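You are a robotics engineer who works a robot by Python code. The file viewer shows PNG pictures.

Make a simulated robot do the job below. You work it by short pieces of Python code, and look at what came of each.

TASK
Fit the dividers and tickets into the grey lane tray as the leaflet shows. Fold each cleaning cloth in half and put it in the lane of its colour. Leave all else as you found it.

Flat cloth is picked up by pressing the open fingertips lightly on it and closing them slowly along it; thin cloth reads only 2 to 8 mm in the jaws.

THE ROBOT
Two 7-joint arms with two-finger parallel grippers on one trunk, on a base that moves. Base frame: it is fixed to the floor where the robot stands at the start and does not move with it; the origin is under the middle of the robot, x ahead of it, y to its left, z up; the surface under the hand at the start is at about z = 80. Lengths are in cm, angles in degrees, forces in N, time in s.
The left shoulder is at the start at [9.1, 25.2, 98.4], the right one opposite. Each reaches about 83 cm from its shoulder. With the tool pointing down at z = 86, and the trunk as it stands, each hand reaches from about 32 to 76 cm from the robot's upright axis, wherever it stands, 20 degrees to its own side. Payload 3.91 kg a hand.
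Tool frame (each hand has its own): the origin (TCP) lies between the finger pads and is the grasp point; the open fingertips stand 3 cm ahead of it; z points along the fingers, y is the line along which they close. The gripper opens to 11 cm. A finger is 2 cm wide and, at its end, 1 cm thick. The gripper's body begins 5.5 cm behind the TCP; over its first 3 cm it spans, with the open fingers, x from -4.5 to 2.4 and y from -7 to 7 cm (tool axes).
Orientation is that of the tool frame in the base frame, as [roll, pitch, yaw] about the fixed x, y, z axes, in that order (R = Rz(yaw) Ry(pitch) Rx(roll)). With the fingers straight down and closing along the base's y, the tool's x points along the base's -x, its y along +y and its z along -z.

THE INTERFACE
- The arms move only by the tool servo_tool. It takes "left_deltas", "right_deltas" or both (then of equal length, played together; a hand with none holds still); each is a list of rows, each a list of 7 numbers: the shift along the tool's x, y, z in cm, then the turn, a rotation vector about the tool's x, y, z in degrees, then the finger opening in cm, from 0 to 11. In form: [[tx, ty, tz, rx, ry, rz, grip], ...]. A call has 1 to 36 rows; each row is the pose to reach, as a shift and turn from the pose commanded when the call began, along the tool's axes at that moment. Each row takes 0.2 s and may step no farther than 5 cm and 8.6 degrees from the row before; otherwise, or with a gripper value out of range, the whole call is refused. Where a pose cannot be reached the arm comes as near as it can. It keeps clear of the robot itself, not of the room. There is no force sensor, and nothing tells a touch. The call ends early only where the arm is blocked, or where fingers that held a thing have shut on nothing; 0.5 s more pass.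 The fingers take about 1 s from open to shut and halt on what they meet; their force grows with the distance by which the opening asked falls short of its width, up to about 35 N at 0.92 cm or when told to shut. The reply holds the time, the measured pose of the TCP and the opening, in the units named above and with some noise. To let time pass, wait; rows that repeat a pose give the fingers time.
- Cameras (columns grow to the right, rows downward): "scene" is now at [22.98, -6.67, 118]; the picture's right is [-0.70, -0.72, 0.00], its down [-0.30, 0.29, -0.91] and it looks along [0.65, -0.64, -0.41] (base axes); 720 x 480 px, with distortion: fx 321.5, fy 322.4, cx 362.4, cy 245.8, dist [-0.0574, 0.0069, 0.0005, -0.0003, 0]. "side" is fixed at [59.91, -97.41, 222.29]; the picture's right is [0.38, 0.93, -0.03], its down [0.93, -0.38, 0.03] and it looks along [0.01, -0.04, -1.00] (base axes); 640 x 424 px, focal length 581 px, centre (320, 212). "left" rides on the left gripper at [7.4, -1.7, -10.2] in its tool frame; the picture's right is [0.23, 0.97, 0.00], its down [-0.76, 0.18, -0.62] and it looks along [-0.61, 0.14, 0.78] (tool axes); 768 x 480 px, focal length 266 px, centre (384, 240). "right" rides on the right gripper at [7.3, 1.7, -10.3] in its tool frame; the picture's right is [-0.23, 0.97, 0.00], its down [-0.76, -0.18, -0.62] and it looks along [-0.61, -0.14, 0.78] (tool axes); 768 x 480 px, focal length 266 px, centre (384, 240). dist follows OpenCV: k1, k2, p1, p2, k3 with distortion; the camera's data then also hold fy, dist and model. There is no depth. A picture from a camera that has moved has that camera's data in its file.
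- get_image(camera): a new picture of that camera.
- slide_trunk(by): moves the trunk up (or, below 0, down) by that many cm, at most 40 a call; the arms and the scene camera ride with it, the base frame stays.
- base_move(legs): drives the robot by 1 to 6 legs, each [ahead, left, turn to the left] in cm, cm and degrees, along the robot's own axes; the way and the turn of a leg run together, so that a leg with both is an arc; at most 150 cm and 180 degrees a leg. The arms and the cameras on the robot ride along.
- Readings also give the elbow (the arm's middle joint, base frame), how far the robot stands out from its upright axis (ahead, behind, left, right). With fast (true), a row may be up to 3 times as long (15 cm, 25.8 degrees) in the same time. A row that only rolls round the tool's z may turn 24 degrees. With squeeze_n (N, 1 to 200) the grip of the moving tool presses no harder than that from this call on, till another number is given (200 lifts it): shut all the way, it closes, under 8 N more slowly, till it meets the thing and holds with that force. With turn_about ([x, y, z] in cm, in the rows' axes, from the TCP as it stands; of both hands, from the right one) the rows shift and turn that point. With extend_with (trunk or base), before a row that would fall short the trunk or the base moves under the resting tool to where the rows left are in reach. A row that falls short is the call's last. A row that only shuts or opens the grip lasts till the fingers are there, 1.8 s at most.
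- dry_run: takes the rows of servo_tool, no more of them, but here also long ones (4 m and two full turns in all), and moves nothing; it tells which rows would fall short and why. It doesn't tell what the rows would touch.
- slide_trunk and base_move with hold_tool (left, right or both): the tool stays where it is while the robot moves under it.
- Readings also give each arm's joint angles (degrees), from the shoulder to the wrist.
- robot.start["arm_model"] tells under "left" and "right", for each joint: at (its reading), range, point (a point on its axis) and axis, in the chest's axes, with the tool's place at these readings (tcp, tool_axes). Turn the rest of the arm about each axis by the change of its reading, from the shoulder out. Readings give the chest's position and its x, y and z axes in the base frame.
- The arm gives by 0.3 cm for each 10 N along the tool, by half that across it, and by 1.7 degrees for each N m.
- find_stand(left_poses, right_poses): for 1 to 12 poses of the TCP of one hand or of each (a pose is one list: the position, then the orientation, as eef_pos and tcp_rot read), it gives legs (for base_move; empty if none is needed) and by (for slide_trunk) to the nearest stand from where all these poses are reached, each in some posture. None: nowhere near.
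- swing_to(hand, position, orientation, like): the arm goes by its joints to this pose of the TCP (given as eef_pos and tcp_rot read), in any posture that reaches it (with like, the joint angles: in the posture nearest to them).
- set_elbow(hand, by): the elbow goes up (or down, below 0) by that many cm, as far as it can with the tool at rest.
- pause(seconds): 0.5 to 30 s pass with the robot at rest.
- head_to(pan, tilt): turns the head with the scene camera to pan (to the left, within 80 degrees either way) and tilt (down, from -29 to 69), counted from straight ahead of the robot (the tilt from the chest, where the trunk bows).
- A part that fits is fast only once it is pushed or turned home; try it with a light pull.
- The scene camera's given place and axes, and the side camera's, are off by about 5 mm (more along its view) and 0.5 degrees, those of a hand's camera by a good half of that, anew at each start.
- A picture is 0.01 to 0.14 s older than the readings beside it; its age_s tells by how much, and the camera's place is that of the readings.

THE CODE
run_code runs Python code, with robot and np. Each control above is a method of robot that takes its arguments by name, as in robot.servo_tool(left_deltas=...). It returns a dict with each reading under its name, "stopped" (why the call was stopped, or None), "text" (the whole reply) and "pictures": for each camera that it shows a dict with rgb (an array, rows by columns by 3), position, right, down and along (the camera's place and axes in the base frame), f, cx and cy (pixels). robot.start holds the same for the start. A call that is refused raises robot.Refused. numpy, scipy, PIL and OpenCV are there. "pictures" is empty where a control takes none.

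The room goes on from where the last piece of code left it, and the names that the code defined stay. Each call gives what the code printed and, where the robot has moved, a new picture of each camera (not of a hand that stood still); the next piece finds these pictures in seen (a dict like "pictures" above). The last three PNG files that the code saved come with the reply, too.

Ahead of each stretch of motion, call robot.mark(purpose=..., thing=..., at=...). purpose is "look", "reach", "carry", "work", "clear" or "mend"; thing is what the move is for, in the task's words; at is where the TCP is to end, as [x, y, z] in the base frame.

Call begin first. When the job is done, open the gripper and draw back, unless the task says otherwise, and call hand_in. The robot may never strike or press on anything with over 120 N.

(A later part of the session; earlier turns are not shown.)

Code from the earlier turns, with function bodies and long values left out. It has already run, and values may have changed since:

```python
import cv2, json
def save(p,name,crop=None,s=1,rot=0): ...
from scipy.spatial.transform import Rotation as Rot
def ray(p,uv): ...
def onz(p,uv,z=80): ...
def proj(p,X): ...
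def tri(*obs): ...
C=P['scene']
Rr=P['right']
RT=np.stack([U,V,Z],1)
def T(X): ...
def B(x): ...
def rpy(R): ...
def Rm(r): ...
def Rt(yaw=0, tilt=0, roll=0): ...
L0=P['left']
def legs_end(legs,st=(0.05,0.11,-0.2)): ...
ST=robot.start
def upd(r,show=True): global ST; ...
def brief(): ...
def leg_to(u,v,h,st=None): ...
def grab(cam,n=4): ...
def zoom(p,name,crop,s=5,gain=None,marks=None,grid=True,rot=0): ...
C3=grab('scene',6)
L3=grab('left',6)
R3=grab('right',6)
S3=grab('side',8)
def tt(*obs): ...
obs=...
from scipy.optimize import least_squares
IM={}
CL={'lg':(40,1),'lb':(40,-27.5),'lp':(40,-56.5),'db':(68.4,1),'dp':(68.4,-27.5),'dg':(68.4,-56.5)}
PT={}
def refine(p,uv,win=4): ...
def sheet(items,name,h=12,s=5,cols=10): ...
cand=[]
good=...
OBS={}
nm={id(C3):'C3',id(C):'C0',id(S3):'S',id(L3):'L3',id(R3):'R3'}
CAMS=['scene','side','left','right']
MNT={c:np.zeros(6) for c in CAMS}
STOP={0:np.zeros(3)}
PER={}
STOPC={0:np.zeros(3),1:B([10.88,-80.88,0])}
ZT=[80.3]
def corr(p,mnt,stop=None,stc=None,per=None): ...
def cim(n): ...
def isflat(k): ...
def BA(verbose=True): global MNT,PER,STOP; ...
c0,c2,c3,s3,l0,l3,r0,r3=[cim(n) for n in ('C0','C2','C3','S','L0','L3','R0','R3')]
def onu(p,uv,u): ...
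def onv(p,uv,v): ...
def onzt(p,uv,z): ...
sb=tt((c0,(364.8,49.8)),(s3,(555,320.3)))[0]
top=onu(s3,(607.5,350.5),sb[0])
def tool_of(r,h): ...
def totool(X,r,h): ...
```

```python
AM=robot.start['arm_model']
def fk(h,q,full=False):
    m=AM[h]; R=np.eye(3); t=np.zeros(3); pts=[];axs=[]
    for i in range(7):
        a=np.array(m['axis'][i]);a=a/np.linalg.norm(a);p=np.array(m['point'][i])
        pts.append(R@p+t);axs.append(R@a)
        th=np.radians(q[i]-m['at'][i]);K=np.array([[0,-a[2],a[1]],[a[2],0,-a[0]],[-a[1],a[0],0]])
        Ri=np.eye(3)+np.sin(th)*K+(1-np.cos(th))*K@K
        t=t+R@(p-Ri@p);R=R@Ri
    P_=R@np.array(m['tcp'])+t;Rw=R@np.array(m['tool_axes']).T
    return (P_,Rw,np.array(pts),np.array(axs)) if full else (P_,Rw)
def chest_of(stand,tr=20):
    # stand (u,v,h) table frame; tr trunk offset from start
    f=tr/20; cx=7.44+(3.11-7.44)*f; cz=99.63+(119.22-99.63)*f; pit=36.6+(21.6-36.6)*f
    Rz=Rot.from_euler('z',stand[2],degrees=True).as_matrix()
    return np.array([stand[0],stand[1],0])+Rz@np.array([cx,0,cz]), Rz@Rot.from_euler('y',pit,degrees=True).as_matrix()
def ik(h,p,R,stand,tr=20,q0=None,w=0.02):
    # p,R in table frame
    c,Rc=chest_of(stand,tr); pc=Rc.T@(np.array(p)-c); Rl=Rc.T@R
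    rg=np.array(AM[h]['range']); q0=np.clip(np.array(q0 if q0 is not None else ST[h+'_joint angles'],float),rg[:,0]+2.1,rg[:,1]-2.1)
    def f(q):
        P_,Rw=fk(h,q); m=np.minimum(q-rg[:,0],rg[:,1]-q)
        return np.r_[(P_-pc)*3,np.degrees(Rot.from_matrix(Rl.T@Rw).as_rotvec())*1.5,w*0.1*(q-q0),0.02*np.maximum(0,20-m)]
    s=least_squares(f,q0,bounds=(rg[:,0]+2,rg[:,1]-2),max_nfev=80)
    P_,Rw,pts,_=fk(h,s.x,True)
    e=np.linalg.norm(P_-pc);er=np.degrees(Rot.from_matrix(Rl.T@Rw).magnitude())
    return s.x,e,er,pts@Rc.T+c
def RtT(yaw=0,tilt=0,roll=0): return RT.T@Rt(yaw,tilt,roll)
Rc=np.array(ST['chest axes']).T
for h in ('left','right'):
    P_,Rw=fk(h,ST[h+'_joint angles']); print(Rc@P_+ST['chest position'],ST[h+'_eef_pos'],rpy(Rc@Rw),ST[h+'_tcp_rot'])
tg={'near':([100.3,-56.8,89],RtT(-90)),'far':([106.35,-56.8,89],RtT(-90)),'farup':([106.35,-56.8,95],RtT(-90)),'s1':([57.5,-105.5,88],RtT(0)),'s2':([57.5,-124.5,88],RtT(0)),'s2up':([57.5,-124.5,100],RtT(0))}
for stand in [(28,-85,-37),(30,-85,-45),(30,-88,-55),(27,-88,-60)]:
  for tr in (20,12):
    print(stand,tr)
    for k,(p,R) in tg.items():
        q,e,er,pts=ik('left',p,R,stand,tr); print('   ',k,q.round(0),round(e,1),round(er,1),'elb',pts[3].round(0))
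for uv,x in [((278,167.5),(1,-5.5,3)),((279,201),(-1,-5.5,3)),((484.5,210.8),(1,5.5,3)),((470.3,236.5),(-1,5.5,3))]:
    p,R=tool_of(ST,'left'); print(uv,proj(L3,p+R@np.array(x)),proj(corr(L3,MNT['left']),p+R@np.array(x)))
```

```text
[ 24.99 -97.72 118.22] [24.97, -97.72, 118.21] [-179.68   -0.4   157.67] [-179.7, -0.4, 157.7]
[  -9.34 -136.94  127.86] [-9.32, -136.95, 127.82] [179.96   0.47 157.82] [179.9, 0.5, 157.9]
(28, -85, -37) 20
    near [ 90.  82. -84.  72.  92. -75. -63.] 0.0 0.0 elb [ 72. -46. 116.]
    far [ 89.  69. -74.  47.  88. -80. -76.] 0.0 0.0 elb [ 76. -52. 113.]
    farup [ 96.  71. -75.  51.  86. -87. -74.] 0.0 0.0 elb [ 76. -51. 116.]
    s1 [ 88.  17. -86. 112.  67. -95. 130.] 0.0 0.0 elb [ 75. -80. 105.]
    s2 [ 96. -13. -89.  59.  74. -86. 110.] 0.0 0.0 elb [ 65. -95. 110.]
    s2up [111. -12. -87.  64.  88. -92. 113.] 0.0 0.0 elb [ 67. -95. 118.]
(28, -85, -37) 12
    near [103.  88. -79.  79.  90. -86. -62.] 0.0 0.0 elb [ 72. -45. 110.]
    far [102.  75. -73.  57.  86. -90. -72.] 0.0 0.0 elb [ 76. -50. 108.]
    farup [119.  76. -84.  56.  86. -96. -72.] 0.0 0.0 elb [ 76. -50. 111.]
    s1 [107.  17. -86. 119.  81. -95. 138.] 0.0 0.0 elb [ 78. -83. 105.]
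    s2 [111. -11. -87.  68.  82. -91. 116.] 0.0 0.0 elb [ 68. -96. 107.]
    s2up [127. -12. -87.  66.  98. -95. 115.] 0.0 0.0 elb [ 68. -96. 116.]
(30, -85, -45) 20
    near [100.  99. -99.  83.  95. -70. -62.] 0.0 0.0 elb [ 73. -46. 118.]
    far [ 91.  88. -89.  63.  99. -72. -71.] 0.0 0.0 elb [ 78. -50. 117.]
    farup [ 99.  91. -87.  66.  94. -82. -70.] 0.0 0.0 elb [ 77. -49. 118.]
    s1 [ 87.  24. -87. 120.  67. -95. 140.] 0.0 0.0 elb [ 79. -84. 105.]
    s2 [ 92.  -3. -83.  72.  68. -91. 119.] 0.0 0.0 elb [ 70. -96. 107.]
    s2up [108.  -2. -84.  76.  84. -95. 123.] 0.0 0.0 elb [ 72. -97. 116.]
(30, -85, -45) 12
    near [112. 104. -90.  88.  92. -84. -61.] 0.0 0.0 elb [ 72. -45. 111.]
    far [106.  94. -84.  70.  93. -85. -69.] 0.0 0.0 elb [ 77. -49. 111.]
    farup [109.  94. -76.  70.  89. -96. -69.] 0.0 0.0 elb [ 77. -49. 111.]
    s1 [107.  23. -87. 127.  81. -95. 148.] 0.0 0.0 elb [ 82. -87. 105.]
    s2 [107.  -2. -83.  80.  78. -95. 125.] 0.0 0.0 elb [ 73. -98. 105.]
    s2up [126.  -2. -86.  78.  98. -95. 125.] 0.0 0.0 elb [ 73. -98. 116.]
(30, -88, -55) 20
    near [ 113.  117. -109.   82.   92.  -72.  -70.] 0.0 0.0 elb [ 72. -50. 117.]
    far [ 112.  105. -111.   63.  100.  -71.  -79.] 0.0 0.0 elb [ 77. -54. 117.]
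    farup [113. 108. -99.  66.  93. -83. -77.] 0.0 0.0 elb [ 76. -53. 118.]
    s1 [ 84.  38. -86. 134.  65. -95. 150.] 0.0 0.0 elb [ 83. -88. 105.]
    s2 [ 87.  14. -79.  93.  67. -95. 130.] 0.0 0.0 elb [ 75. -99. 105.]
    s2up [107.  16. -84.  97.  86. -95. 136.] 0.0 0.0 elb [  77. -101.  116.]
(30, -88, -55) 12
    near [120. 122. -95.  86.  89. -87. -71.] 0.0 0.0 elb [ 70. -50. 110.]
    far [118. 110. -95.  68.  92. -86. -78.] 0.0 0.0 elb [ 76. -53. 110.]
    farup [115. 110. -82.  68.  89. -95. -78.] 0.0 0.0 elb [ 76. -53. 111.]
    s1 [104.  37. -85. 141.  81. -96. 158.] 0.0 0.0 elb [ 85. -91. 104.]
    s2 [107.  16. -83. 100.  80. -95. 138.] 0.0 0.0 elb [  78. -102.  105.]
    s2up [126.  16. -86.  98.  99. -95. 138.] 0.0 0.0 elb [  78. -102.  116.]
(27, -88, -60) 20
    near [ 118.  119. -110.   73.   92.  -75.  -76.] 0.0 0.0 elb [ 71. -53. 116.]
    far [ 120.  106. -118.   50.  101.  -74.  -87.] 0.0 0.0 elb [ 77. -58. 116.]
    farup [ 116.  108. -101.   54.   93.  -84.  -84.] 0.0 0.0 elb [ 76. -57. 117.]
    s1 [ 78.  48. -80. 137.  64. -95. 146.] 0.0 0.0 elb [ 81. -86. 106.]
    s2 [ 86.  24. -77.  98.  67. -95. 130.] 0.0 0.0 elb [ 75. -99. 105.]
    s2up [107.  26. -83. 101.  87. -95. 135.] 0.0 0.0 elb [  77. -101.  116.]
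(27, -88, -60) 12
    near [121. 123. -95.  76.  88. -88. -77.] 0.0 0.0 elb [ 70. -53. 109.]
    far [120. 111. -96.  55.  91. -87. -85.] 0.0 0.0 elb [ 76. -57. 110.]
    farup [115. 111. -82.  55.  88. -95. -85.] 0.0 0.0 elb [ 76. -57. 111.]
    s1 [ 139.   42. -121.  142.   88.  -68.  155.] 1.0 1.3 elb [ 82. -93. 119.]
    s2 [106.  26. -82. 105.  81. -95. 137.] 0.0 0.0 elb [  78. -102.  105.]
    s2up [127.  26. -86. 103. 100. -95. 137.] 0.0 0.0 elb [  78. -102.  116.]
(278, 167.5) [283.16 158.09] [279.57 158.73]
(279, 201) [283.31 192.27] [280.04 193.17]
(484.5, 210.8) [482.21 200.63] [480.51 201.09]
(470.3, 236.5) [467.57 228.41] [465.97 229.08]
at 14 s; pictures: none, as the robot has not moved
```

```python
from scipy.interpolate import PchipInterpolator, CubicSpline
for a,b in [((278,167.5),(294.5,211.3)),((484.5,210.8),(195,231.8))]:
    X,e=tri((l3,a),(c3,b)); print('tip',totool(X,ST,'left'),e)
CMD={}
def meas(h): return T(ST[h+'_eef_pos']),RT.T@Rm(ST[h+'_tcp_rot'])
GR={'left':11.0,'right':11.0}
def make_path(p0,R0,g0,wps):
    # returns f(s) for s in [0,K], passing through the waypoints; wps: (p,R,g)
    Ps=[np.array(p0,float)];Rs=[R0];Gs=[g0]
    for p,R,g in wps:
        Ps.append(Ps[-1] if p is None else np.array(p,float));Rs.append(Rs[-1] if R is None else R);Gs.append(Gs[-1] if g is None else g)
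    return np.array(Ps),Rs,np.array(Gs,float)
def plan(hw,vmax=4.0,wmax=7.0,ease=True,usecmd=False,n=None,hold=0):
    D={};K=len(next(iter(hw.values())))
    for h,w in hw.items():
        p0,R0_=CMD[h] if (usecmd and h in CMD) else meas(h)
        D[h]=make_path(p0,R0_,GR[h],w)
    seg=np.zeros(K)
    for h,(Ps,Rs,Gs) in D.items():
        for i in range(K):
            seg[i]=max(seg[i],np.linalg.norm(Ps[i+1]-Ps[i])/vmax,np.degrees(Rot.from_matrix(Rs[i].T@Rs[i+1]).magnitude())/wmax,0.05)
    kn=np.r_[0,np.cumsum(seg)];L=kn[-1]
    N=n or max(1,int(np.ceil(L*1.0+(2 if ease and L>1.5 else 0))))
    while True:
        tt_=np.arange(1,N+1)/N
        if ease and N>3:
            a=min(0.4,2.5/N);v=1/(1-a)
            s=np.where(tt_<a,v*tt_**2/(2*a),np.where(tt_>1-a,1-v*(1-tt_)**2/(2*a),v*(tt_-a/2)))*L
        else: s=tt_*L
        out={};ok=True;poses={}
        for h,(Ps,Rs,Gs) in D.items():
            Pp=PchipInterpolator(kn,Ps)(s);Gp=np.interp(s,kn,Gs)
            qs=[Rot.from_matrix(Rs[0]).as_quat()]
            for R in Rs[1:]:
                q=Rot.from_matrix(R).as_quat(); qs.append(q if q@qs[-1]>=0 else -q)
            Rq=Rot.from_quat(PchipInterpolator(kn,np.array(qs))(s)).as_matrix()
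            rows=[];pp,Rp=Ps[0],Rs[0]
            for p,R,g in zip(Pp,Rq,Gp):
                if np.linalg.norm(p-pp)>4.9 or np.degrees(Rot.from_matrix(Rp.T@R).magnitude())>8.4: ok=False
                pp,Rp=p,R
                rows.append([float(x) for x in np.r_[Rs[0].T@(p-Ps[0]),np.degrees(Rot.from_matrix(Rs[0].T@R).as_rotvec()),np.clip(g,0,11)]])
            out[h]=rows+[rows[-1]]*hold;poses[h]=(Pp,Rq,Gp)
        if ok: return out,poses
        N+=1
def go(hw,dry=False,show=True,check=True,**kw):
    extra={k:kw.pop(k) for k in ('squeeze_n',) if k in kw}
    rows,poses=plan(hw,**kw)
    args={h+'_deltas':r for h,r in rows.items()}
    n=len(next(iter(rows.values())))
    if n>36: raise Exception(f'{n} rows')
    if dry:
        r=robot.dry_run(**args); print(n,'rows:',r['text']); return poses
    r=robot.servo_tool(**args,**extra); upd(r,show)
    for h,(Pp,Rq,Gp) in poses.items():
        CMD[h]=(Pp[-1],Rq[-1]);GR[h]=float(Gp[-1])
        p,R=meas(h)
        if show: print('  ',h,n,'rows; err',p-Pp[-1],np.degrees(Rot.from_matrix(R@Rq[-1].T).as_rotvec()))
    if r['stopped']: print('STOPPED',r['stopped'])
    return r
def mark(purpose,thing,at): robot.mark(purpose=purpose,thing=thing,at=[float(x) for x in B(at)])
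NSTOP=[1]
def drive(*goals):
    legs=[];st=ST['robot x, y, heading']
    for u,v,h in goals:
        legs.append(leg_to(u,v,h,st)); st=list(B([u,v,0])[:2])+[h-22.6]
    r=robot.base_move(legs=legs);upd(r);CMD.clear()
    NSTOP[0]+=1;x,y,_=r['robot x, y, heading'];STOPC[NSTOP[0]]=np.array([x,y,0.]);STOP[NSTOP[0]]=STOP.get(NSTOP[0]-1,np.zeros(3)).copy()
    return r
mark('reach','divider',[100.3,-56.8,89])
drive((28,-85,-37))
upd(robot.head_to(pan=-8,tilt=58),False)
```

```text
tip [ 0.67 -5.32  2.83] [0.01, 0.01]
tip [0.61 6.12 2.91] [0.06, 0.06]
t 16.1 stopped None base uvh [ 27.43 -84.9  -36.6 ] chest [ 30.29 -86.67 119.22] out [55.0, 28.0, 33.0, 61.0] trunk [-44.3, 7.1]
  left [  67.63 -114.96  118.21] z [-0.01 -0.   -1.  ] y [ 0.6   0.8  -0.01] w 11.0 q [119.1, 4.2, -66.2, 72.9, 90.8, -115.2, 70.3] elb [ 73.05 -87.54 123.99]
  right [  24.48 -144.21  127.87] z [ 0.01 -0.01 -1.  ] y [0.6 0.8 0. ] w 11.0 q [34.3, 121.1, 10.1, 97.9, 124.9, -106.4, 12.6] elb [  -1.01 -129.98  136.31]
at 17 s; pictures: scene, right, left, side
```

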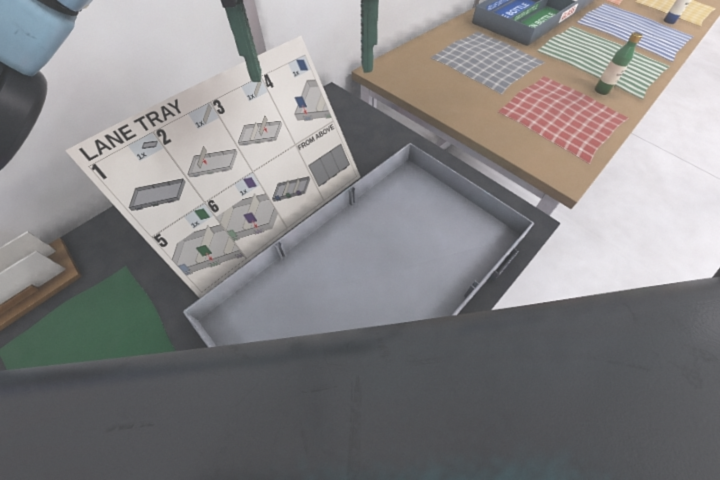

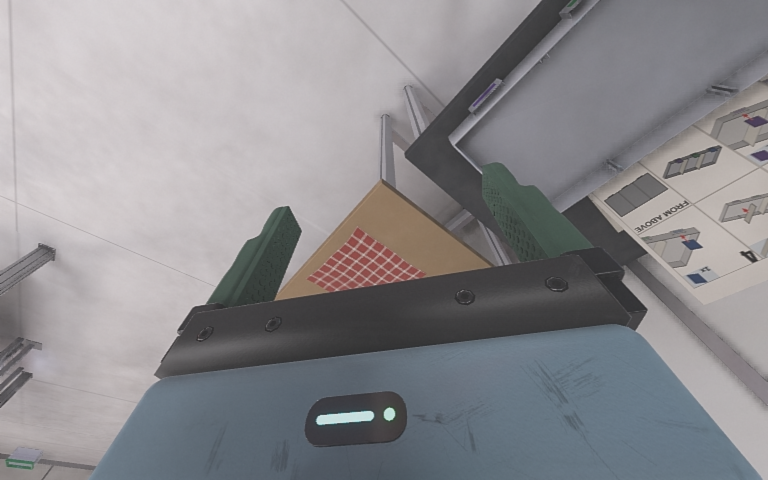

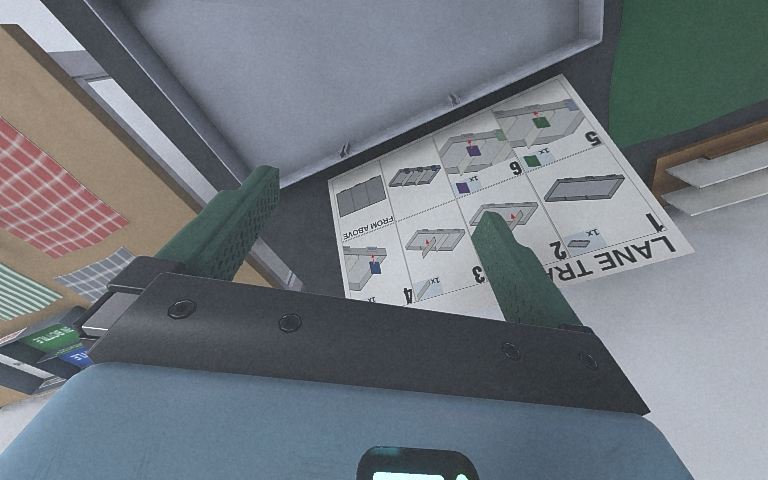

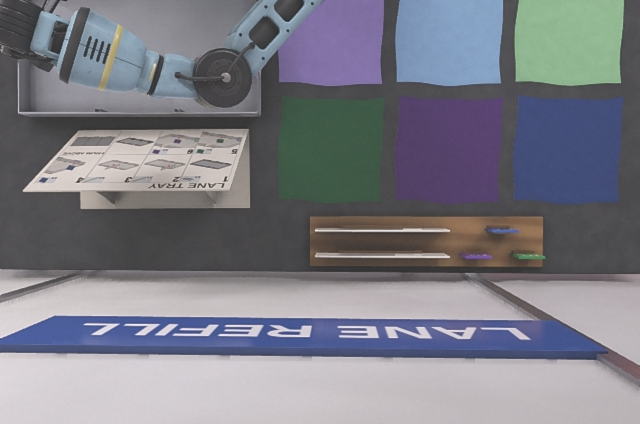

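```python
def shot(name,cam,n=5):
    p=grab(cam,n); IM[name]=(p,cam,0 if cam=='side' else NSTOP[0]); STS[name]=ST; return p
STS={'L3':None}
C4=shot('C4','scene');L4=shot('L4','left',8);R4=shot('R4','right')
zoom(L4,'a.png',(325,75,475,170),9,'auto')
zoom(C4,'b.png',(170,130,560,350),3.6,'auto')
zoom(R4,'c.png',(440,0,768,190),4.4,'auto')
```

```text
at 17 s; pictures: a.png, b.png, c.png
```

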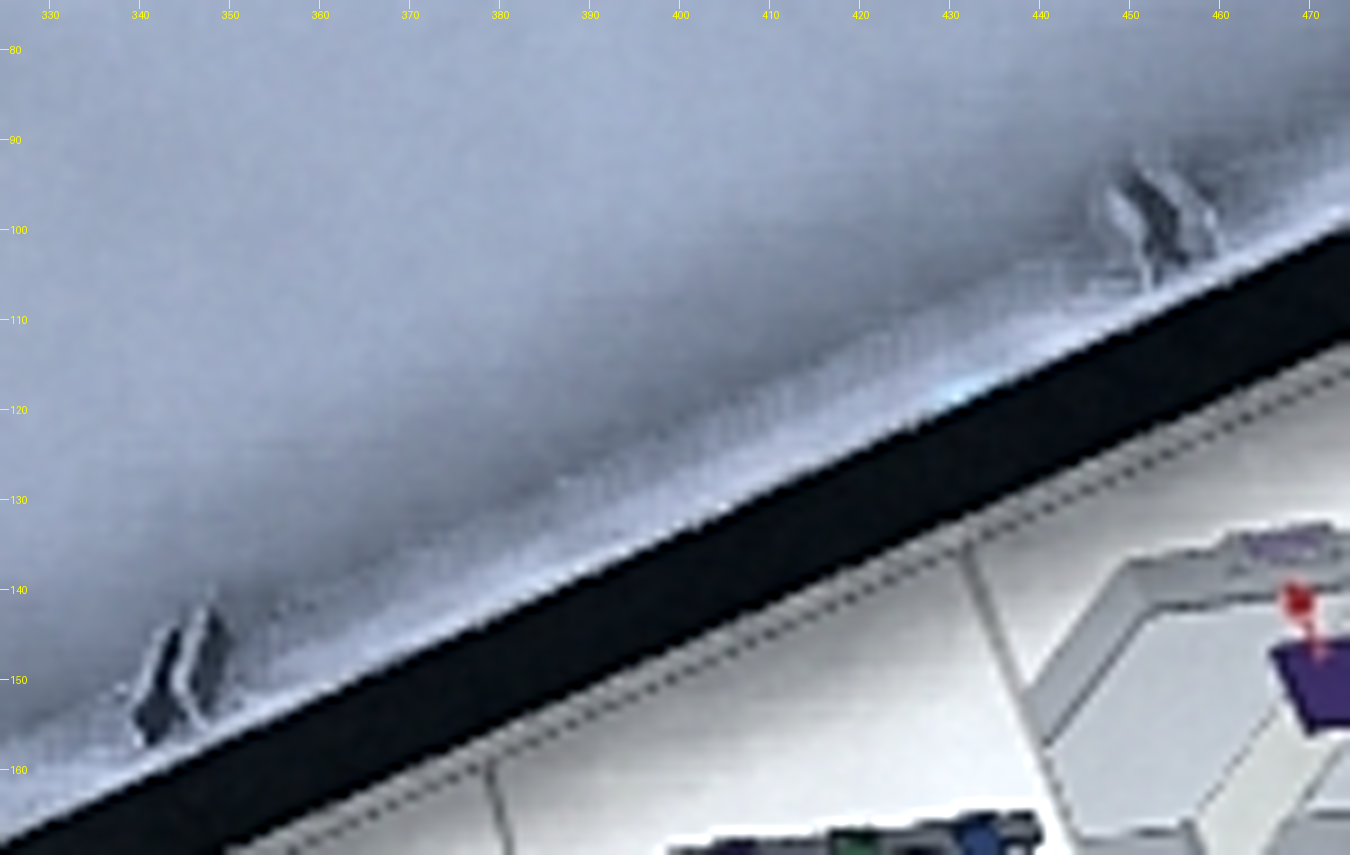

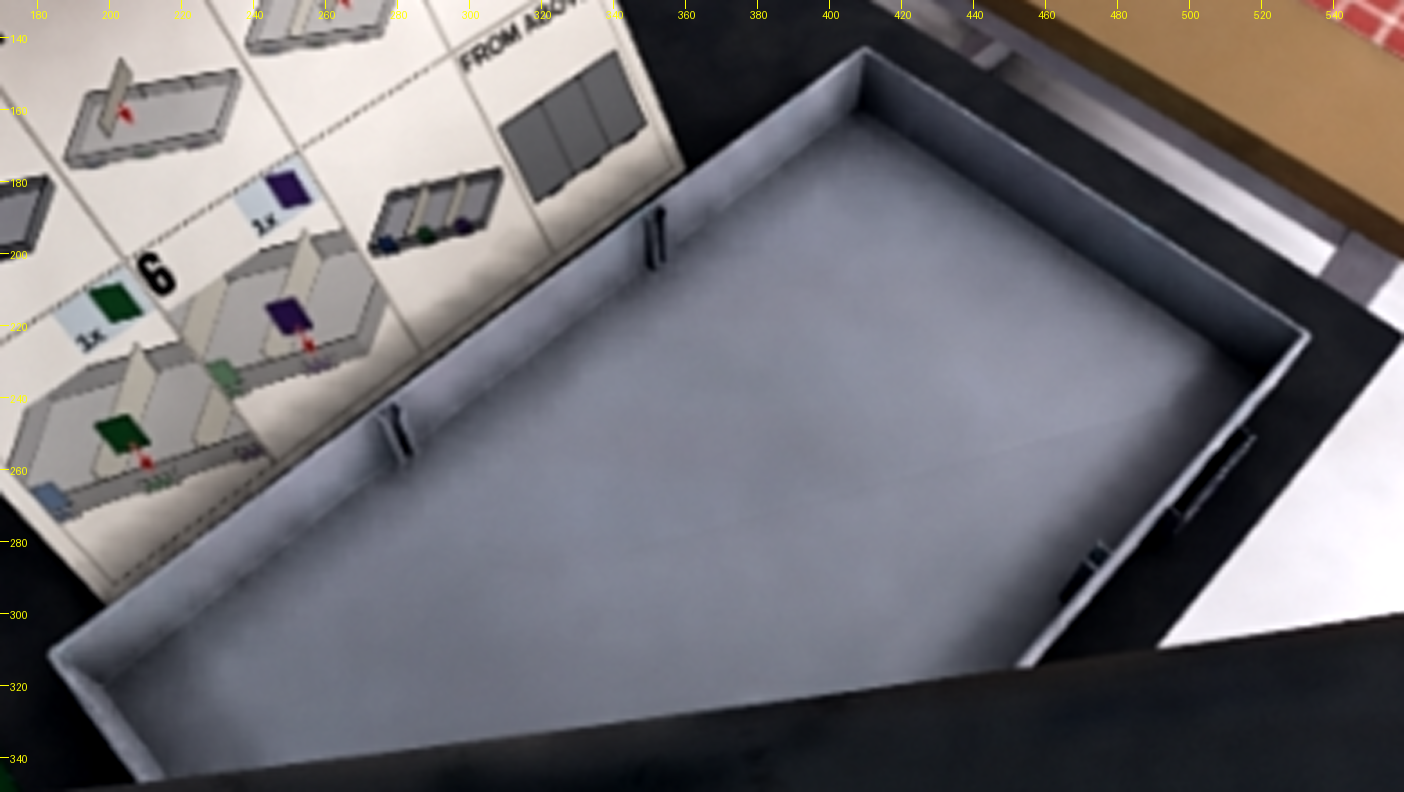

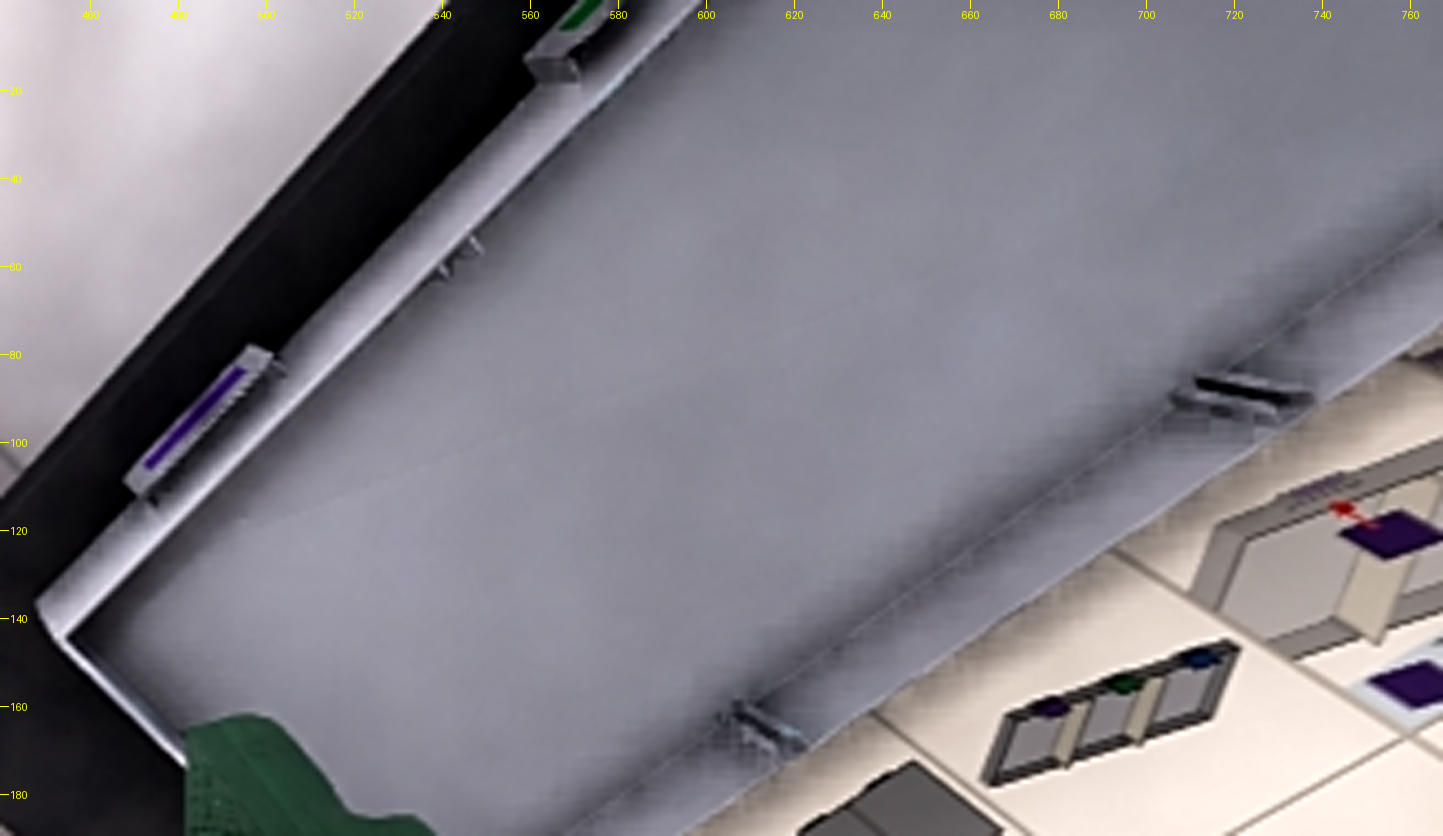

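```python
from scipy.ndimage import map_coordinates, gaussian_filter1d
def lum(p):
    if '_g' not in p or p.get('_gid')!=id(p['rgb']):
        p['_g']=np.asarray(p['rgb'],float).mean(2); p['_gid']=id(p['rgb'])
    return p['_g']
def handmask(cam,closed=False):
    m=np.zeros((480,768),np.uint8)
    if cam=='left':
        cv2.fillPoly(m,[np.array([(0,440),(70,365),(70,320),(112,268),(150,250),(215,183),(255,158),(285,160),(285,205),(245,275),(498,312),(464,237),(482,204),(505,208),(540,248),(595,320),(660,410),(705,480),(0,480)])],1)
    if cam=='right':
        cv2.fillPoly(m,[np.array([(768,470),(655,320),(632,262),(598,240),(545,180),(500,155),(476,160),(476,200),(510,255),(282,293),(308,232),(292,200),(268,204),(230,245),(178,315),(148,375),(80,480),(768,480)])],1)
    return m
def edge_find(p,q,A,Bp,n=20,search=3,pol=0,mask=None,thr=6,g=None,t0=0.03,t1=0.97):
    # A,Bp table-frame; pol: 3D direction (table frame) that should be darker, or 0
    g=lum(p) if g is None else g; out=[]
    A=np.array(A,float);Bp=np.array(Bp,float)
    for t in np.linspace(t0,t1,n):
        X=A+t*(Bp-A)
        if (B(X)-q['position'])@q['along']<3: continue
        a=proj(q,B(X));b=proj(q,B(X+0.01*(Bp-A)));d=(b-a)/np.linalg.norm(b-a);nn=np.array([-d[1],d[0]])
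        if not(search+3<a[0]<g.shape[1]-search-4 and search+3<a[1]<g.shape[0]-search-4): continue
        if mask is not None and mask[int(a[1]),int(a[0])]: continue
        if not np.isscalar(pol) and (proj(q,B(X+0.1*np.array(pol)))-a)@nn<0: nn=-nn
        s=np.arange(-search-1,search+1.01,0.125)
        pr=np.mean([map_coordinates(g,[a[1]+s*nn[1]+k*d[1],a[0]+s*nn[0]+k*d[0]],order=1) for k in(-2,-1,0,1,2)],0)
        gr=-gaussian_filter1d(pr,4,order=1)*8
        if np.isscalar(pol): gr=np.abs(gr)
        i=np.argmax(gr[8:-8])+8
        if gr[i]<thr or i<=8 or i>=len(s)-9: continue
        w=np.clip(gr[i-6:i+7]-0.6*gr[i],0,None)
        out.append(a+nn*(w@s[i-6:i+7]/w.sum()))
    return np.array(out).reshape(-1,2)
def line_res(q,A,Bp,uvs):
    # signed px distance of points from the projected 3D line
    if len(uvs)==0: return np.zeros(0)
    o=q['position'];nrm=np.cross(B(A)-o,B(Bp)-o);Rr_=np.stack([q['right'],q['down'],q['along']],1);nc=nrm@Rr_
    if q.get('dist') is not None:
        K=np.array([[q['f'],0,q['cx']],[0,q['fy'],q['cy']],[0,0,1.]]);xy=cv2.undistortPointsIter(uvs.reshape(-1,1,2).astype(float),K,np.array(q['dist'],float),None,None,(3,20,1e-9)).reshape(-1,2)
    else: xy=(uvs-[q['cx'],q['cy']])/q['f']
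    return (xy@nc[:2]+nc[2])/np.linalg.norm(nc[:2])*q['f']
TR=np.array([57.4,-114.8,0.0,57.6,31.7,85.05,0.3,80.1]) # uc,vc,yaw,W,D,top,t,z0
def trp(x,tr=None):
    tr=TR if tr is None else tr;c,s=np.cos(np.radians(tr[2])),np.sin(np.radians(tr[2]))
    return np.array([tr[0]+c*x[0]-s*x[1],tr[1]+s*x[0]+c*x[1],x[2]])
def tray_line(key,tr):
    side,kind=key;W,D,H,t,z0=tr[3]/2,tr[4]/2,tr[5],tr[6],tr[7]
    off=t if kind=='in' else 0;z=z0 if kind=='bot' else H
    a,b={'F':((D-off,W,z),(D-off,-W,z)),'N':((-D+off,W,z),(-D+off,-W,z)),'L':((D,W-off,z),(-D,W-off,z)),'R':((D,-W+off,z),(-D,-W+off,z))}[side]
    return trp(a,tr),trp(b,tr)
OUT={'F':(1,0,0),'N':(-1,0,0),'L':(0,1,0),'R':(0,-1,0)}
def tray_edges(n,search=3,mask=None,keys=None,thr=8):
    p,cam,st=IM[n];q=cim(n);o=T(q['position']);E={}
    if mask is None and cam in('left','right'): mask=handmask(cam)
    for side,dv in OUT.items():
        A,_=tray_line((side,'top'),TR);outside=(o-A)@np.array(dv)>0
        ks=[((side,'bot'),np.array(dv)),((side,'in'),-np.array(dv))] if outside else [((side,'top'),np.array(dv))]
        for k,pol in ks:
            if keys is not None and k[0]+k[1] not in keys: continue
            e=edge_find(p,q,*tray_line(k,TR),n=30,search=search,pol=pol,mask=mask,thr=thr)
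            if len(e)>=3: E[k]=e
    return E
for n in ('C4','L4','R4'):
    q=cim(n)
    for k in [k for k in PT if isflat(k)]:
        if (B(PT[k])-q['position'])@q['along']<5: continue
        print(n,k,proj(q,B(PT[k]))) if n!='R4' and k[:2]=='dg' else None
for k,o in {'trayFL':{'C4':(182.8,311.3),'L4':(603,42)},'trayFR':{'C4':(409.8,142.3)},'trayNR':{'C4':(533.8,223),'R4':(453.5,145.3)}}.items():
    for n,uv in o.items(): print(n,k,uv,proj(cim(n),B(PT[k])))
zoom(L4,'a.png',(540,0,768,270),4,'auto')
```

```text
C4 dgNL [ 36.2  478.99]
C4 dgNR [182.4  362.78]
C4 dgFL [ -2.78 350.45]
C4 dgFR [125.15 265.85]
L4 dgNL [ 891.92 -153.86]
L4 dgNR [626.74 -24.66]
L4 dgFL [782.89  91.87]
L4 dgFR [608.71 152.51]
C4 trayFL (182.8, 311.3) [182.4  312.47]
L4 trayFL (603, 42) [603.86  38.4 ]
C4 trayFR (409.8, 142.3) [410.01 143.02]
C4 trayNR (533.8, 223) [533.81 223.08]
R4 trayNR (453.5, 145.3) [450.82 145.18]
at 17 s; pictures: a.png
```

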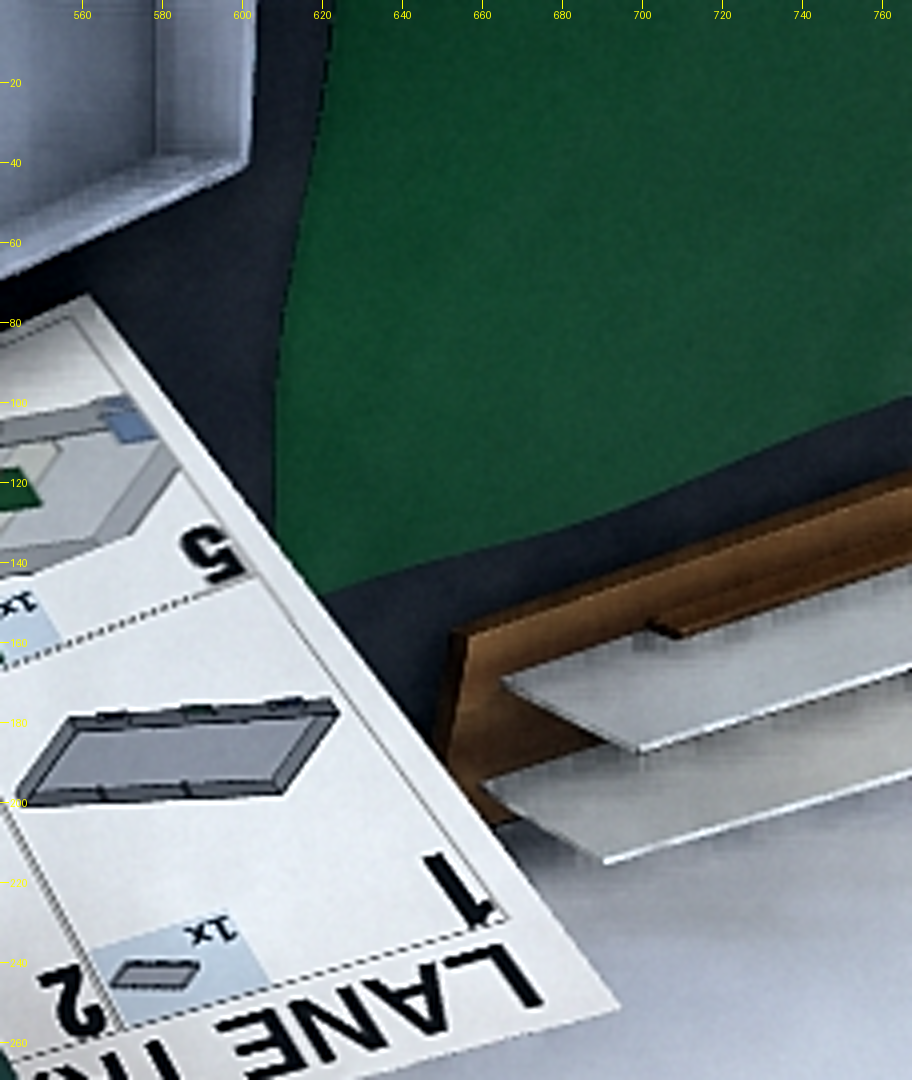

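```python
import time
EDG={}
# hand cameras' nominal pose in the tool frame, from the start readings
def cam_in_tool(p,r,h):
    t,R=tool_of(r,h);q=dict(p);q['position']=(np.array(p['position'])-t)@R
    for k in('right','down','along'): q[k]=np.array(p[k])@R
    return q
CT={}
for h,lst in {'left':[(L0,robot.start),(L4,ST)],'right':[(Rr,robot.start),(R4,ST)]}.items():
    qs=[cam_in_tool(p,r_,h) for p,r_ in lst]; q=dict(qs[0])
    for k in('position','right','down','along'): q[k]=np.mean([x[k] for x in qs],0); print(h,k,[x[k].round(3).tolist() for x in qs])
    CT[h]=q
zoom(R3,'a.png',(255,195,315,255),10,'auto');zoom(R4,'b.png',(465,150,525,210),10,'auto')
zoom(R4,'c.png',(255,195,315,255),10,'auto')
```

```text
left position [[7.214, -1.724, -10.223], [7.27, -1.61, -10.219]]
left right [[0.225, 0.974, -0.001], [0.225, 0.974, -0.0]]
left down [[-0.762, 0.175, -0.623], [-0.763, 0.176, -0.622]]
left along [[-0.607, 0.14, 0.782], [-0.606, 0.14, 0.783]]
right position [[7.296, 1.777, -10.262], [7.392, 1.761, -10.265]]
right right [[-0.229, 0.973, -0.001], [-0.228, 0.974, -0.0]]
right down [[-0.762, -0.18, -0.622], [-0.762, -0.179, -0.622]]
right along [[-0.606, -0.142, 0.783], [-0.606, -0.142, 0.783]]
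at 17 s; pictures: a.png, b.png, c.png
```

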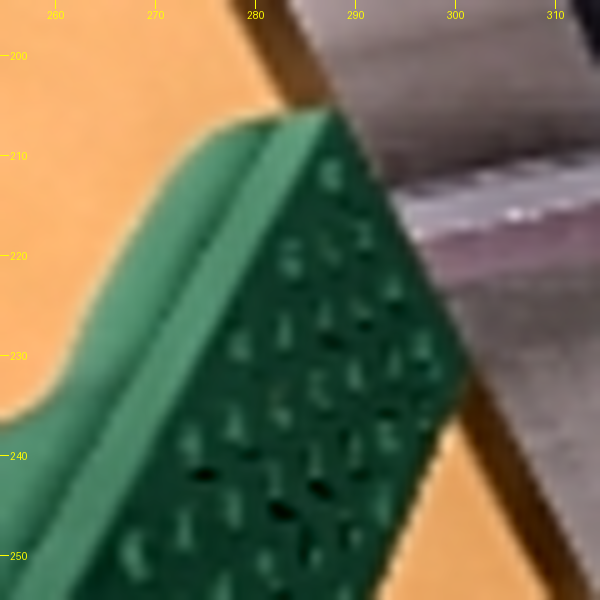

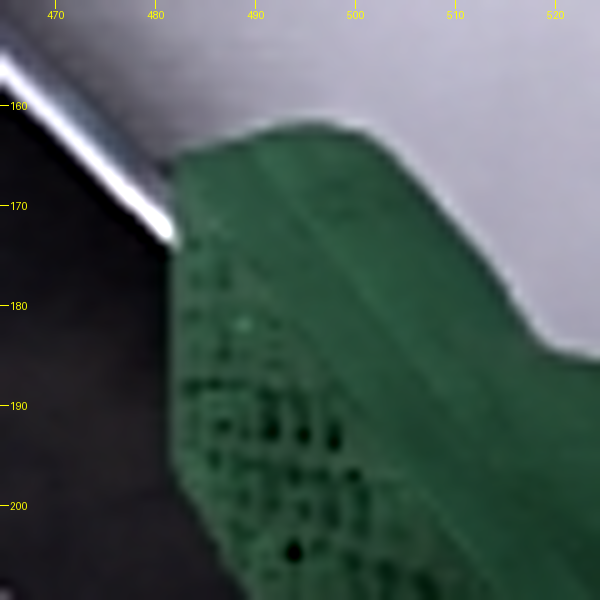

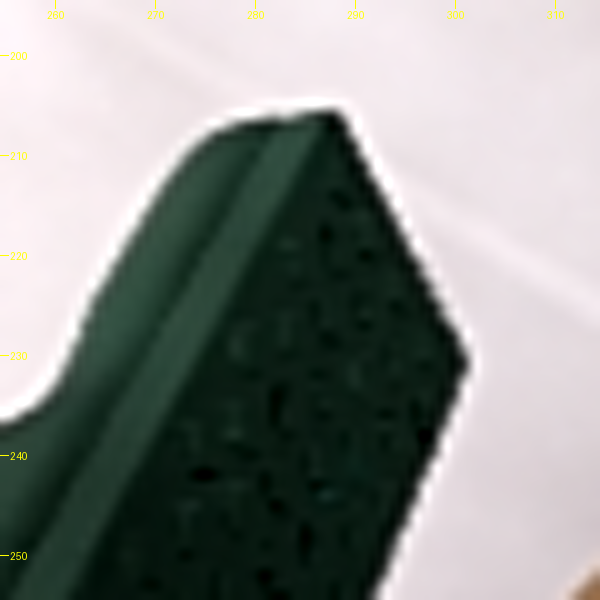

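```python
CT['left']['position']=np.array([7.32,-1.7,-10.23]);CT['right']['position']=np.array([7.32,1.72,-10.26])
FOBS={'left':[((278,167.5),(1,-1)),((279,201),(-1,-1)),((484.5,210.8),(1,1)),((470.3,236.5),(-1,1))],
      'right':[((288.2,205.2),(1,-1)),((301.7,231),(-1,-1)),((481.3,165),(1,1)),((481.3,197),(-1,1))]}
FG=np.array([0.95,5.5,2.7])
def rob(e,s=0.45):
    e=np.ravel(e)/s; return e/(1+(e/2.0)**2)**0.3
def BA(verbose=True,free=None):
    global MNT,TR,FG
    names=[n for n in IM if any(o[0]==n for o in OBS) or EDG.get(n)]; pts=sorted({o[1] for o in OBS}); stops=sorted({IM[n][2] for n in names}-{0})
    blocks=[('M',c,MNT[c]) for c in CAMS]+[('S',s,STOP.get(s,np.zeros(3))) for s in stops]+[('P',n,PER.get(n,np.zeros(6))) for n in names]+[('X',k,PT[k]) for k in pts]+[('z',0,np.array(ZT)),('T',0,TR),('F',0,FG)]
    sl={};i=0
    for a,b,v in blocks: sl[(a,b)]=np.arange(i,i+len(v));i+=len(v)
    x0=np.concatenate([v for _,_,v in blocks]).astype(float)
    ob={n:([k for (m,k) in OBS if m==n],np.array([OBS[(m,k)] for (m,k) in OBS if m==n])) for n in names}
    terms=[]
    def imgterm(n):
        p,cam,st=IM[n];ks,uv=ob[n]
        dep=[('M',cam),('P',n)]+([('S',st)] if st else [])+[('X',k) for k in ks]+([('T',0)] if EDG.get(n) else [])
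        def f(x,det=False):
            q=corr(p,x[sl[('M',cam)]],x[sl[('S',st)]] if st else np.zeros(3),STOPC[st],x[sl[('P',n)]]);res=[];D=[]
            if ks:
                e=np.atleast_2d(proj(q,np.array([x[sl[('X',k)]] for k in ks])@RT.T))-uv;res.append(rob(e));D.append(f'pts {len(e)} rms {np.sqrt((e**2).mean()):.2f} '+str([(k,ee.round(1)) for k,ee in zip(ks,e) if np.abs(ee).max()>1.2]))
            for k,e in EDG.get(n,{}).items():
                e=line_res(q,*tray_line(k,x[sl[('T',0)]]),e);res.append(rob(e,0.3)*min(1,np.sqrt(4/len(e))));D.append(f'{k[0]}{k[1]}:{len(e)}/{np.median(e):.2f}')
            if det: return ' '.join(D)
            sg={'scene':(0.08,0.1),'side':(0.001,0.001)}.get(cam,(0.25,0.2));res.append(x[sl[('P',n)]]/np.repeat(sg,3))
            return np.concatenate(res)
        return f,dep
    for n in names: terms.append(imgterm(n))
    for c in CAMS: terms.append((lambda x,c=c:x[sl[('M',c)]]/(np.array([.4,.4,.4,.35,.35,.6]) if c in('scene','side') else np.array([.25,.25,.25,.2,.2,.3])),[('M',c)]))
    for s in stops: terms.append((lambda x,s=s:x[sl[('S',s)]]/np.array([.5,.5,.3]),[('S',s)]))
    for k in pts:
        if isflat(k): terms.append((lambda x,k=k:np.array([(x[sl[('X',k)]][2]-x[sl[('z',0)]][0])/0.05]),[('X',k),('z',0)]))
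    terms.append((lambda x:np.array([(x[sl[('T',0)]][7]+0.1-x[sl[('z',0)]][0])/0.05,(x[sl[('T',0)]][6]-0.3)/0.1]),[('T',0),('z',0)]))
    def fing(h):
        def f(x):
            q=corr(CT[h],x[sl[('M',h)]]);g=x[sl[('F',0)]]
            return np.concatenate([(proj(q,[s[0]*g[0],s[1]*g[1],g[2]])-uv)/0.6 for uv,s in FOBS[h]])
        return f,[('M',h),('F',0)]
    terms+= [fing('left'),fing('right'),(lambda x:(x[sl[('F',0)]]-[1,5.5,2.9])/np.array([.15,.04,.3]),[('F',0)])]
    deps=[np.concatenate([sl[d] for d in dep]) for _,dep in terms]
    def F(x): return np.concatenate([f(x) for f,_ in terms])
    def J(x):
        out=[]
        for (f,_),d in zip(terms,deps):
            r0=f(x);Jb=np.zeros((len(r0),len(x)))
            for j in d:
                y=x.copy();y[j]+=1e-5;Jb[:,j]=(f(y)-r0)/1e-5
            out.append(Jb)
        return np.vstack(out)
    s=least_squares(F,x0,J,max_nfev=15);x=s.x
    for (a,b),ii in sl.items():
        if a=='M':MNT[b]=x[ii]
        elif a=='S':STOP[b]=x[ii]
        elif a=='P':PER[b]=x[ii]
        elif a=='X':PT[b]=x[ii]
        elif a=='z':ZT[0]=x[ii][0]
        elif a=='T':TR=x[ii]
        else: FG=x[ii]
    if verbose:
        print('zt',ZT,'TR',TR,'FG',FG);print(MNT);print(STOP)
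        for n,(f,_) in zip(names,terms): print(n,PER[n],f(x,True))
        for h in('left','right'): print(h,(fing(h)[0](x)*0.6).round(1))
for k in [k for k in OBS if k[1].startswith('tray')]: del OBS[k]
OBS[('C4','dgFR')]=refine(C4,(125.5,266),3)
OBS[('L4','ndTR')]=np.array([698.5,187]);OBS[('L4','fdTR')]=np.array([690,214.7])
# leaflet corners
for k,o in {'lfTL':{'C4':(66,150),'L4':(694,251),'S':(230,190)},'lfTR':{'C4':(302,37),'C3':(457,139),'S':(22,191)},'lfBL':{'L4':(562,73),'L3':(321,171),'S':(249,129)},'lfBR':{'L4':(329,180),'L3':(70,122),'S':(79,130)}}.items():
    for n,uv in o.items(): OBS[(n,k)]=refine(IM[n][0],uv,3)
    PT[k]=tt(*[(cim(n),OBS[(n,k)]) for n in o])[0]
def chestmask(poly):
    m=np.zeros((480,720),np.uint8);cv2.fillPoly(m,[np.array(poly)],1);return m
MASK={'C4':chestmask([(0,360),(720,270),(720,480),(0,480)])}
for it in range(2):
    for n in ('S','C3','L3','R3','C4','L4','R4'): EDG[n]=tray_edges(n,search=4 if it==0 else 2,mask=MASK.get(n))
    BA(it==1)
```

```text
zt [np.float64(80.13209600633095)] TR [  57.15 -114.92    0.15   57.65   31.94   84.91    0.36   80.06] FG [0.95 5.49 2.72]
{'scene': array([-0.4 , -0.12, -0.14, -0.03,  0.4 , -0.88]), 'side': array([ 0.09,  0.  , -0.05, -0.06, -0.06,  0.35]), 'left': array([ 0.15,  0.09,  0.14,  0.03, -0.28,  0.38]), 'right': array([ 0.02,  0.02, -0.37,  0.03,  0.05, -0.45])}
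{0: array([0., 0., 0.]), 1: array([-0.14,  0.2 ,  0.  ]), 2: array([-0.21,  0.17, -0.06])}
C0 [-0.03  0.01  0.01  0.03 -0.03  0.  ] pts 34 rms 0.23 []
C2 [ 0.   -0.01 -0.01 -0.01  0.05  0.02] pts 18 rms 0.20 []
R0 [-0.03 -0.01  0.25  0.05 -0.15 -0.26] pts 15 rms 0.19 []
L0 [-0.01 -0.01 -0.04 -0.04  0.    0.01] pts 2 rms 0.23 []
S [ 0.  0.  0. -0. -0. -0.] pts 33 rms 0.23 [] Fin:24/0.09 Lbot:20/0.03 Lin:8/0.08 Rtop:24/0.06
C3 [-0.01  0.02 -0.    0.01  0.   -0.02] pts 25 rms 0.18 [] Ftop:27/0.06 Nbot:25/-0.10 Nin:30/0.16 Lbot:30/0.11 Lin:29/-0.22 Rtop:30/-0.04
L3 [ 0.1  -0.07 -0.09 -0.08  0.14  0.26] pts 19 rms 0.21 [] Ftop:25/-0.06 Lbot:21/0.11 Lin:19/-0.07
R3 [-0.06  0.06  0.01  0.01 -0.12 -0.32] pts 2 rms 0.18 [] Ftop:21/0.04 Nbot:26/-0.00 Nin:27/0.05 Ltop:29/0.07 Rtop:30/-0.03
C4 [ 0.04 -0.02 -0.01 -0.01  0.02  0.02] pts 3 rms 0.23 [] Ftop:30/-0.02 Nbot:11/-0.03 Nin:12/0.01 Ltop:5/-0.00 Rtop:30/-0.01
L4 [ 0.16 -0.1   0.05  0.    0.02  0.32] pts 5 rms 0.12 [] Ftop:27/0.00 Ltop:3/-0.09 Rtop:23/0.08
R4 [ 0.04  0.15 -0.05  0.02 -0.07 -0.04] Ftop:10/-0.03 Nbot:10/-0.09 Nin:14/0.07 Rtop:7/-0.01
left [ 0.4  0.2 -0.  -0.1 -0.1 -0.7 -0.5  0.4]
right [-0.3  0.2 -0.3  0.1  0.3  0.2  0.4 -0.4]
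at 17 s; pictures: none, as the robot has not moved
```

```python
for k in ('ndTL','ndTR','fdTL','fdTR','lfTL','lfTR','lfBL','lfBR'): print(k,PT[k])
w={'left':[([82,-80,114],RtT(-68),7),([99.5,-57.5,103],RtT(-90),3.5)]}
go(w,dry=True)
mark('reach','divider',[100.3,-56.8,88.5])
go(w)
```

```text
ndTL [100.17 -41.42  88.14]
ndTR [100.33 -72.36  88.1 ]
fdTL [106.24 -41.42  88.21]
fdTR [106.35 -72.31  88.06]
lfTL [ 91.3  -88.76 106.41]
lfTR [  91.91 -130.81  106.35]
lfBL [ 76.17 -88.94  80.37]
lfBR [  76.69 -130.94   80.35]
20 rows: every row is in reach
t 21.7 stopped None base uvh [ 27.45 -84.9  -36.6 ] chest [ 30.26 -86.68 119.23] out [47.0, 28.0, 72.0, 61.0] trunk [-44.3, 7.1]
  left [ 99.55 -57.45 102.93] z [ 0.  0. -1.] y [1. 0. 0.] w 3.59 q [111.2, 84.5, -83.4, 77.4, 88.6, -96.0, -60.2] elb [ 71.48 -44.99 118.81]
  right [  24.44 -144.21  127.87] z [ 0.01 -0.01 -1.  ] y [0.6 0.8 0. ] w 11.0 q [34.3, 121.1, 10.1, 97.9, 124.9, -106.4, 12.6] elb [  -1.01 -129.98  136.31]
   left 20 rows; err [ 0.05  0.05 -0.07] [ 0.  -0.1  0.2]
at 22 s; pictures: scene, left, side
```

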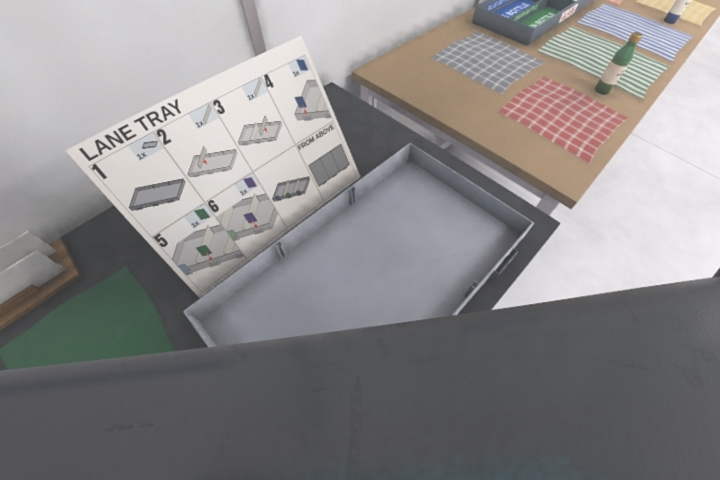

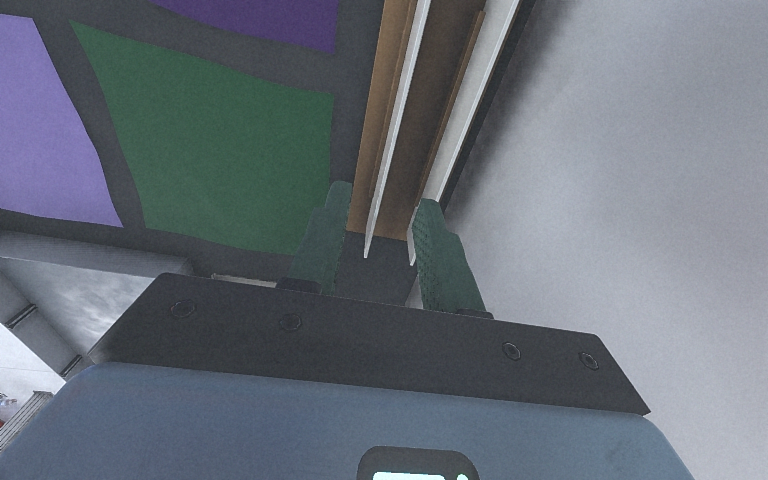

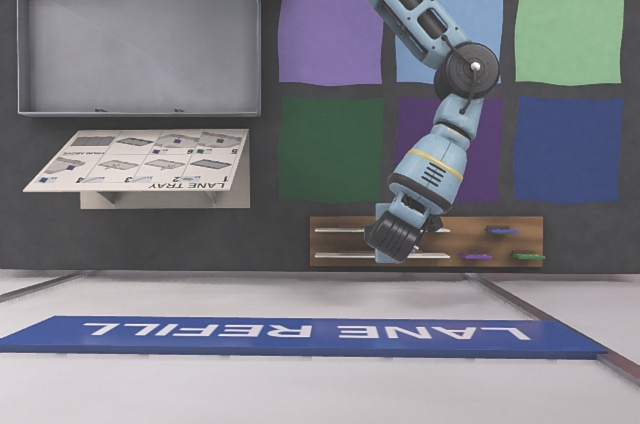

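```python
L5=shot('L5','left',6); S5=grab('side',4)
def addcloth(n,keys,tol=7):
    q=cim(n);it=[]
    for k in keys:
        uv=proj(q,B(PT[k]));r_=refine(q,uv,7)
        if r_ is not None: r_=refine(q,r_,3)
        if r_ is not None and np.linalg.norm(r_-uv)<tol: OBS[(n,k)]=r_; it.append((q,r_,k)); print(k,uv,r_)
        else: print(k,'missed',uv,r_)
    return it
it=addcloth('L5',['dgNL','dgNR','dgFL','dpFR','lpFL','lpFR'])
sheet(it,'a.png')
q=cim('L5')
zoom(L5,'b.png',(335,170,450,280),9,'auto',marks=[proj(q,B(PT[k])) for k in ('ndTR','fdTR','ndBR')])
zoom(L5,'c.png',(360,0,540,130),7,'auto')
s3=cim('S'); print('wrist edge',onzt(s3,(393,263),122),onzt(s3,(382,263),112))
```

```text
dgNL [63.79 18.62] [67.52 18.67]
dgNR [143.82 227.31] [145.8  227.24]
dgFL [330.65  94.44] [333.54  93.8 ]
dpFR [331.2   51.24] [333.24  53.32]
lpFL [26.07 16.09] [31.44 17.72]
lpFR [120.61 227.04] [123.01 226.95]
wrist edge [103.99 -57.45 122.  ] [105.14 -58.57 112.  ]
at 22 s; pictures: a.png, b.png, c.png
```

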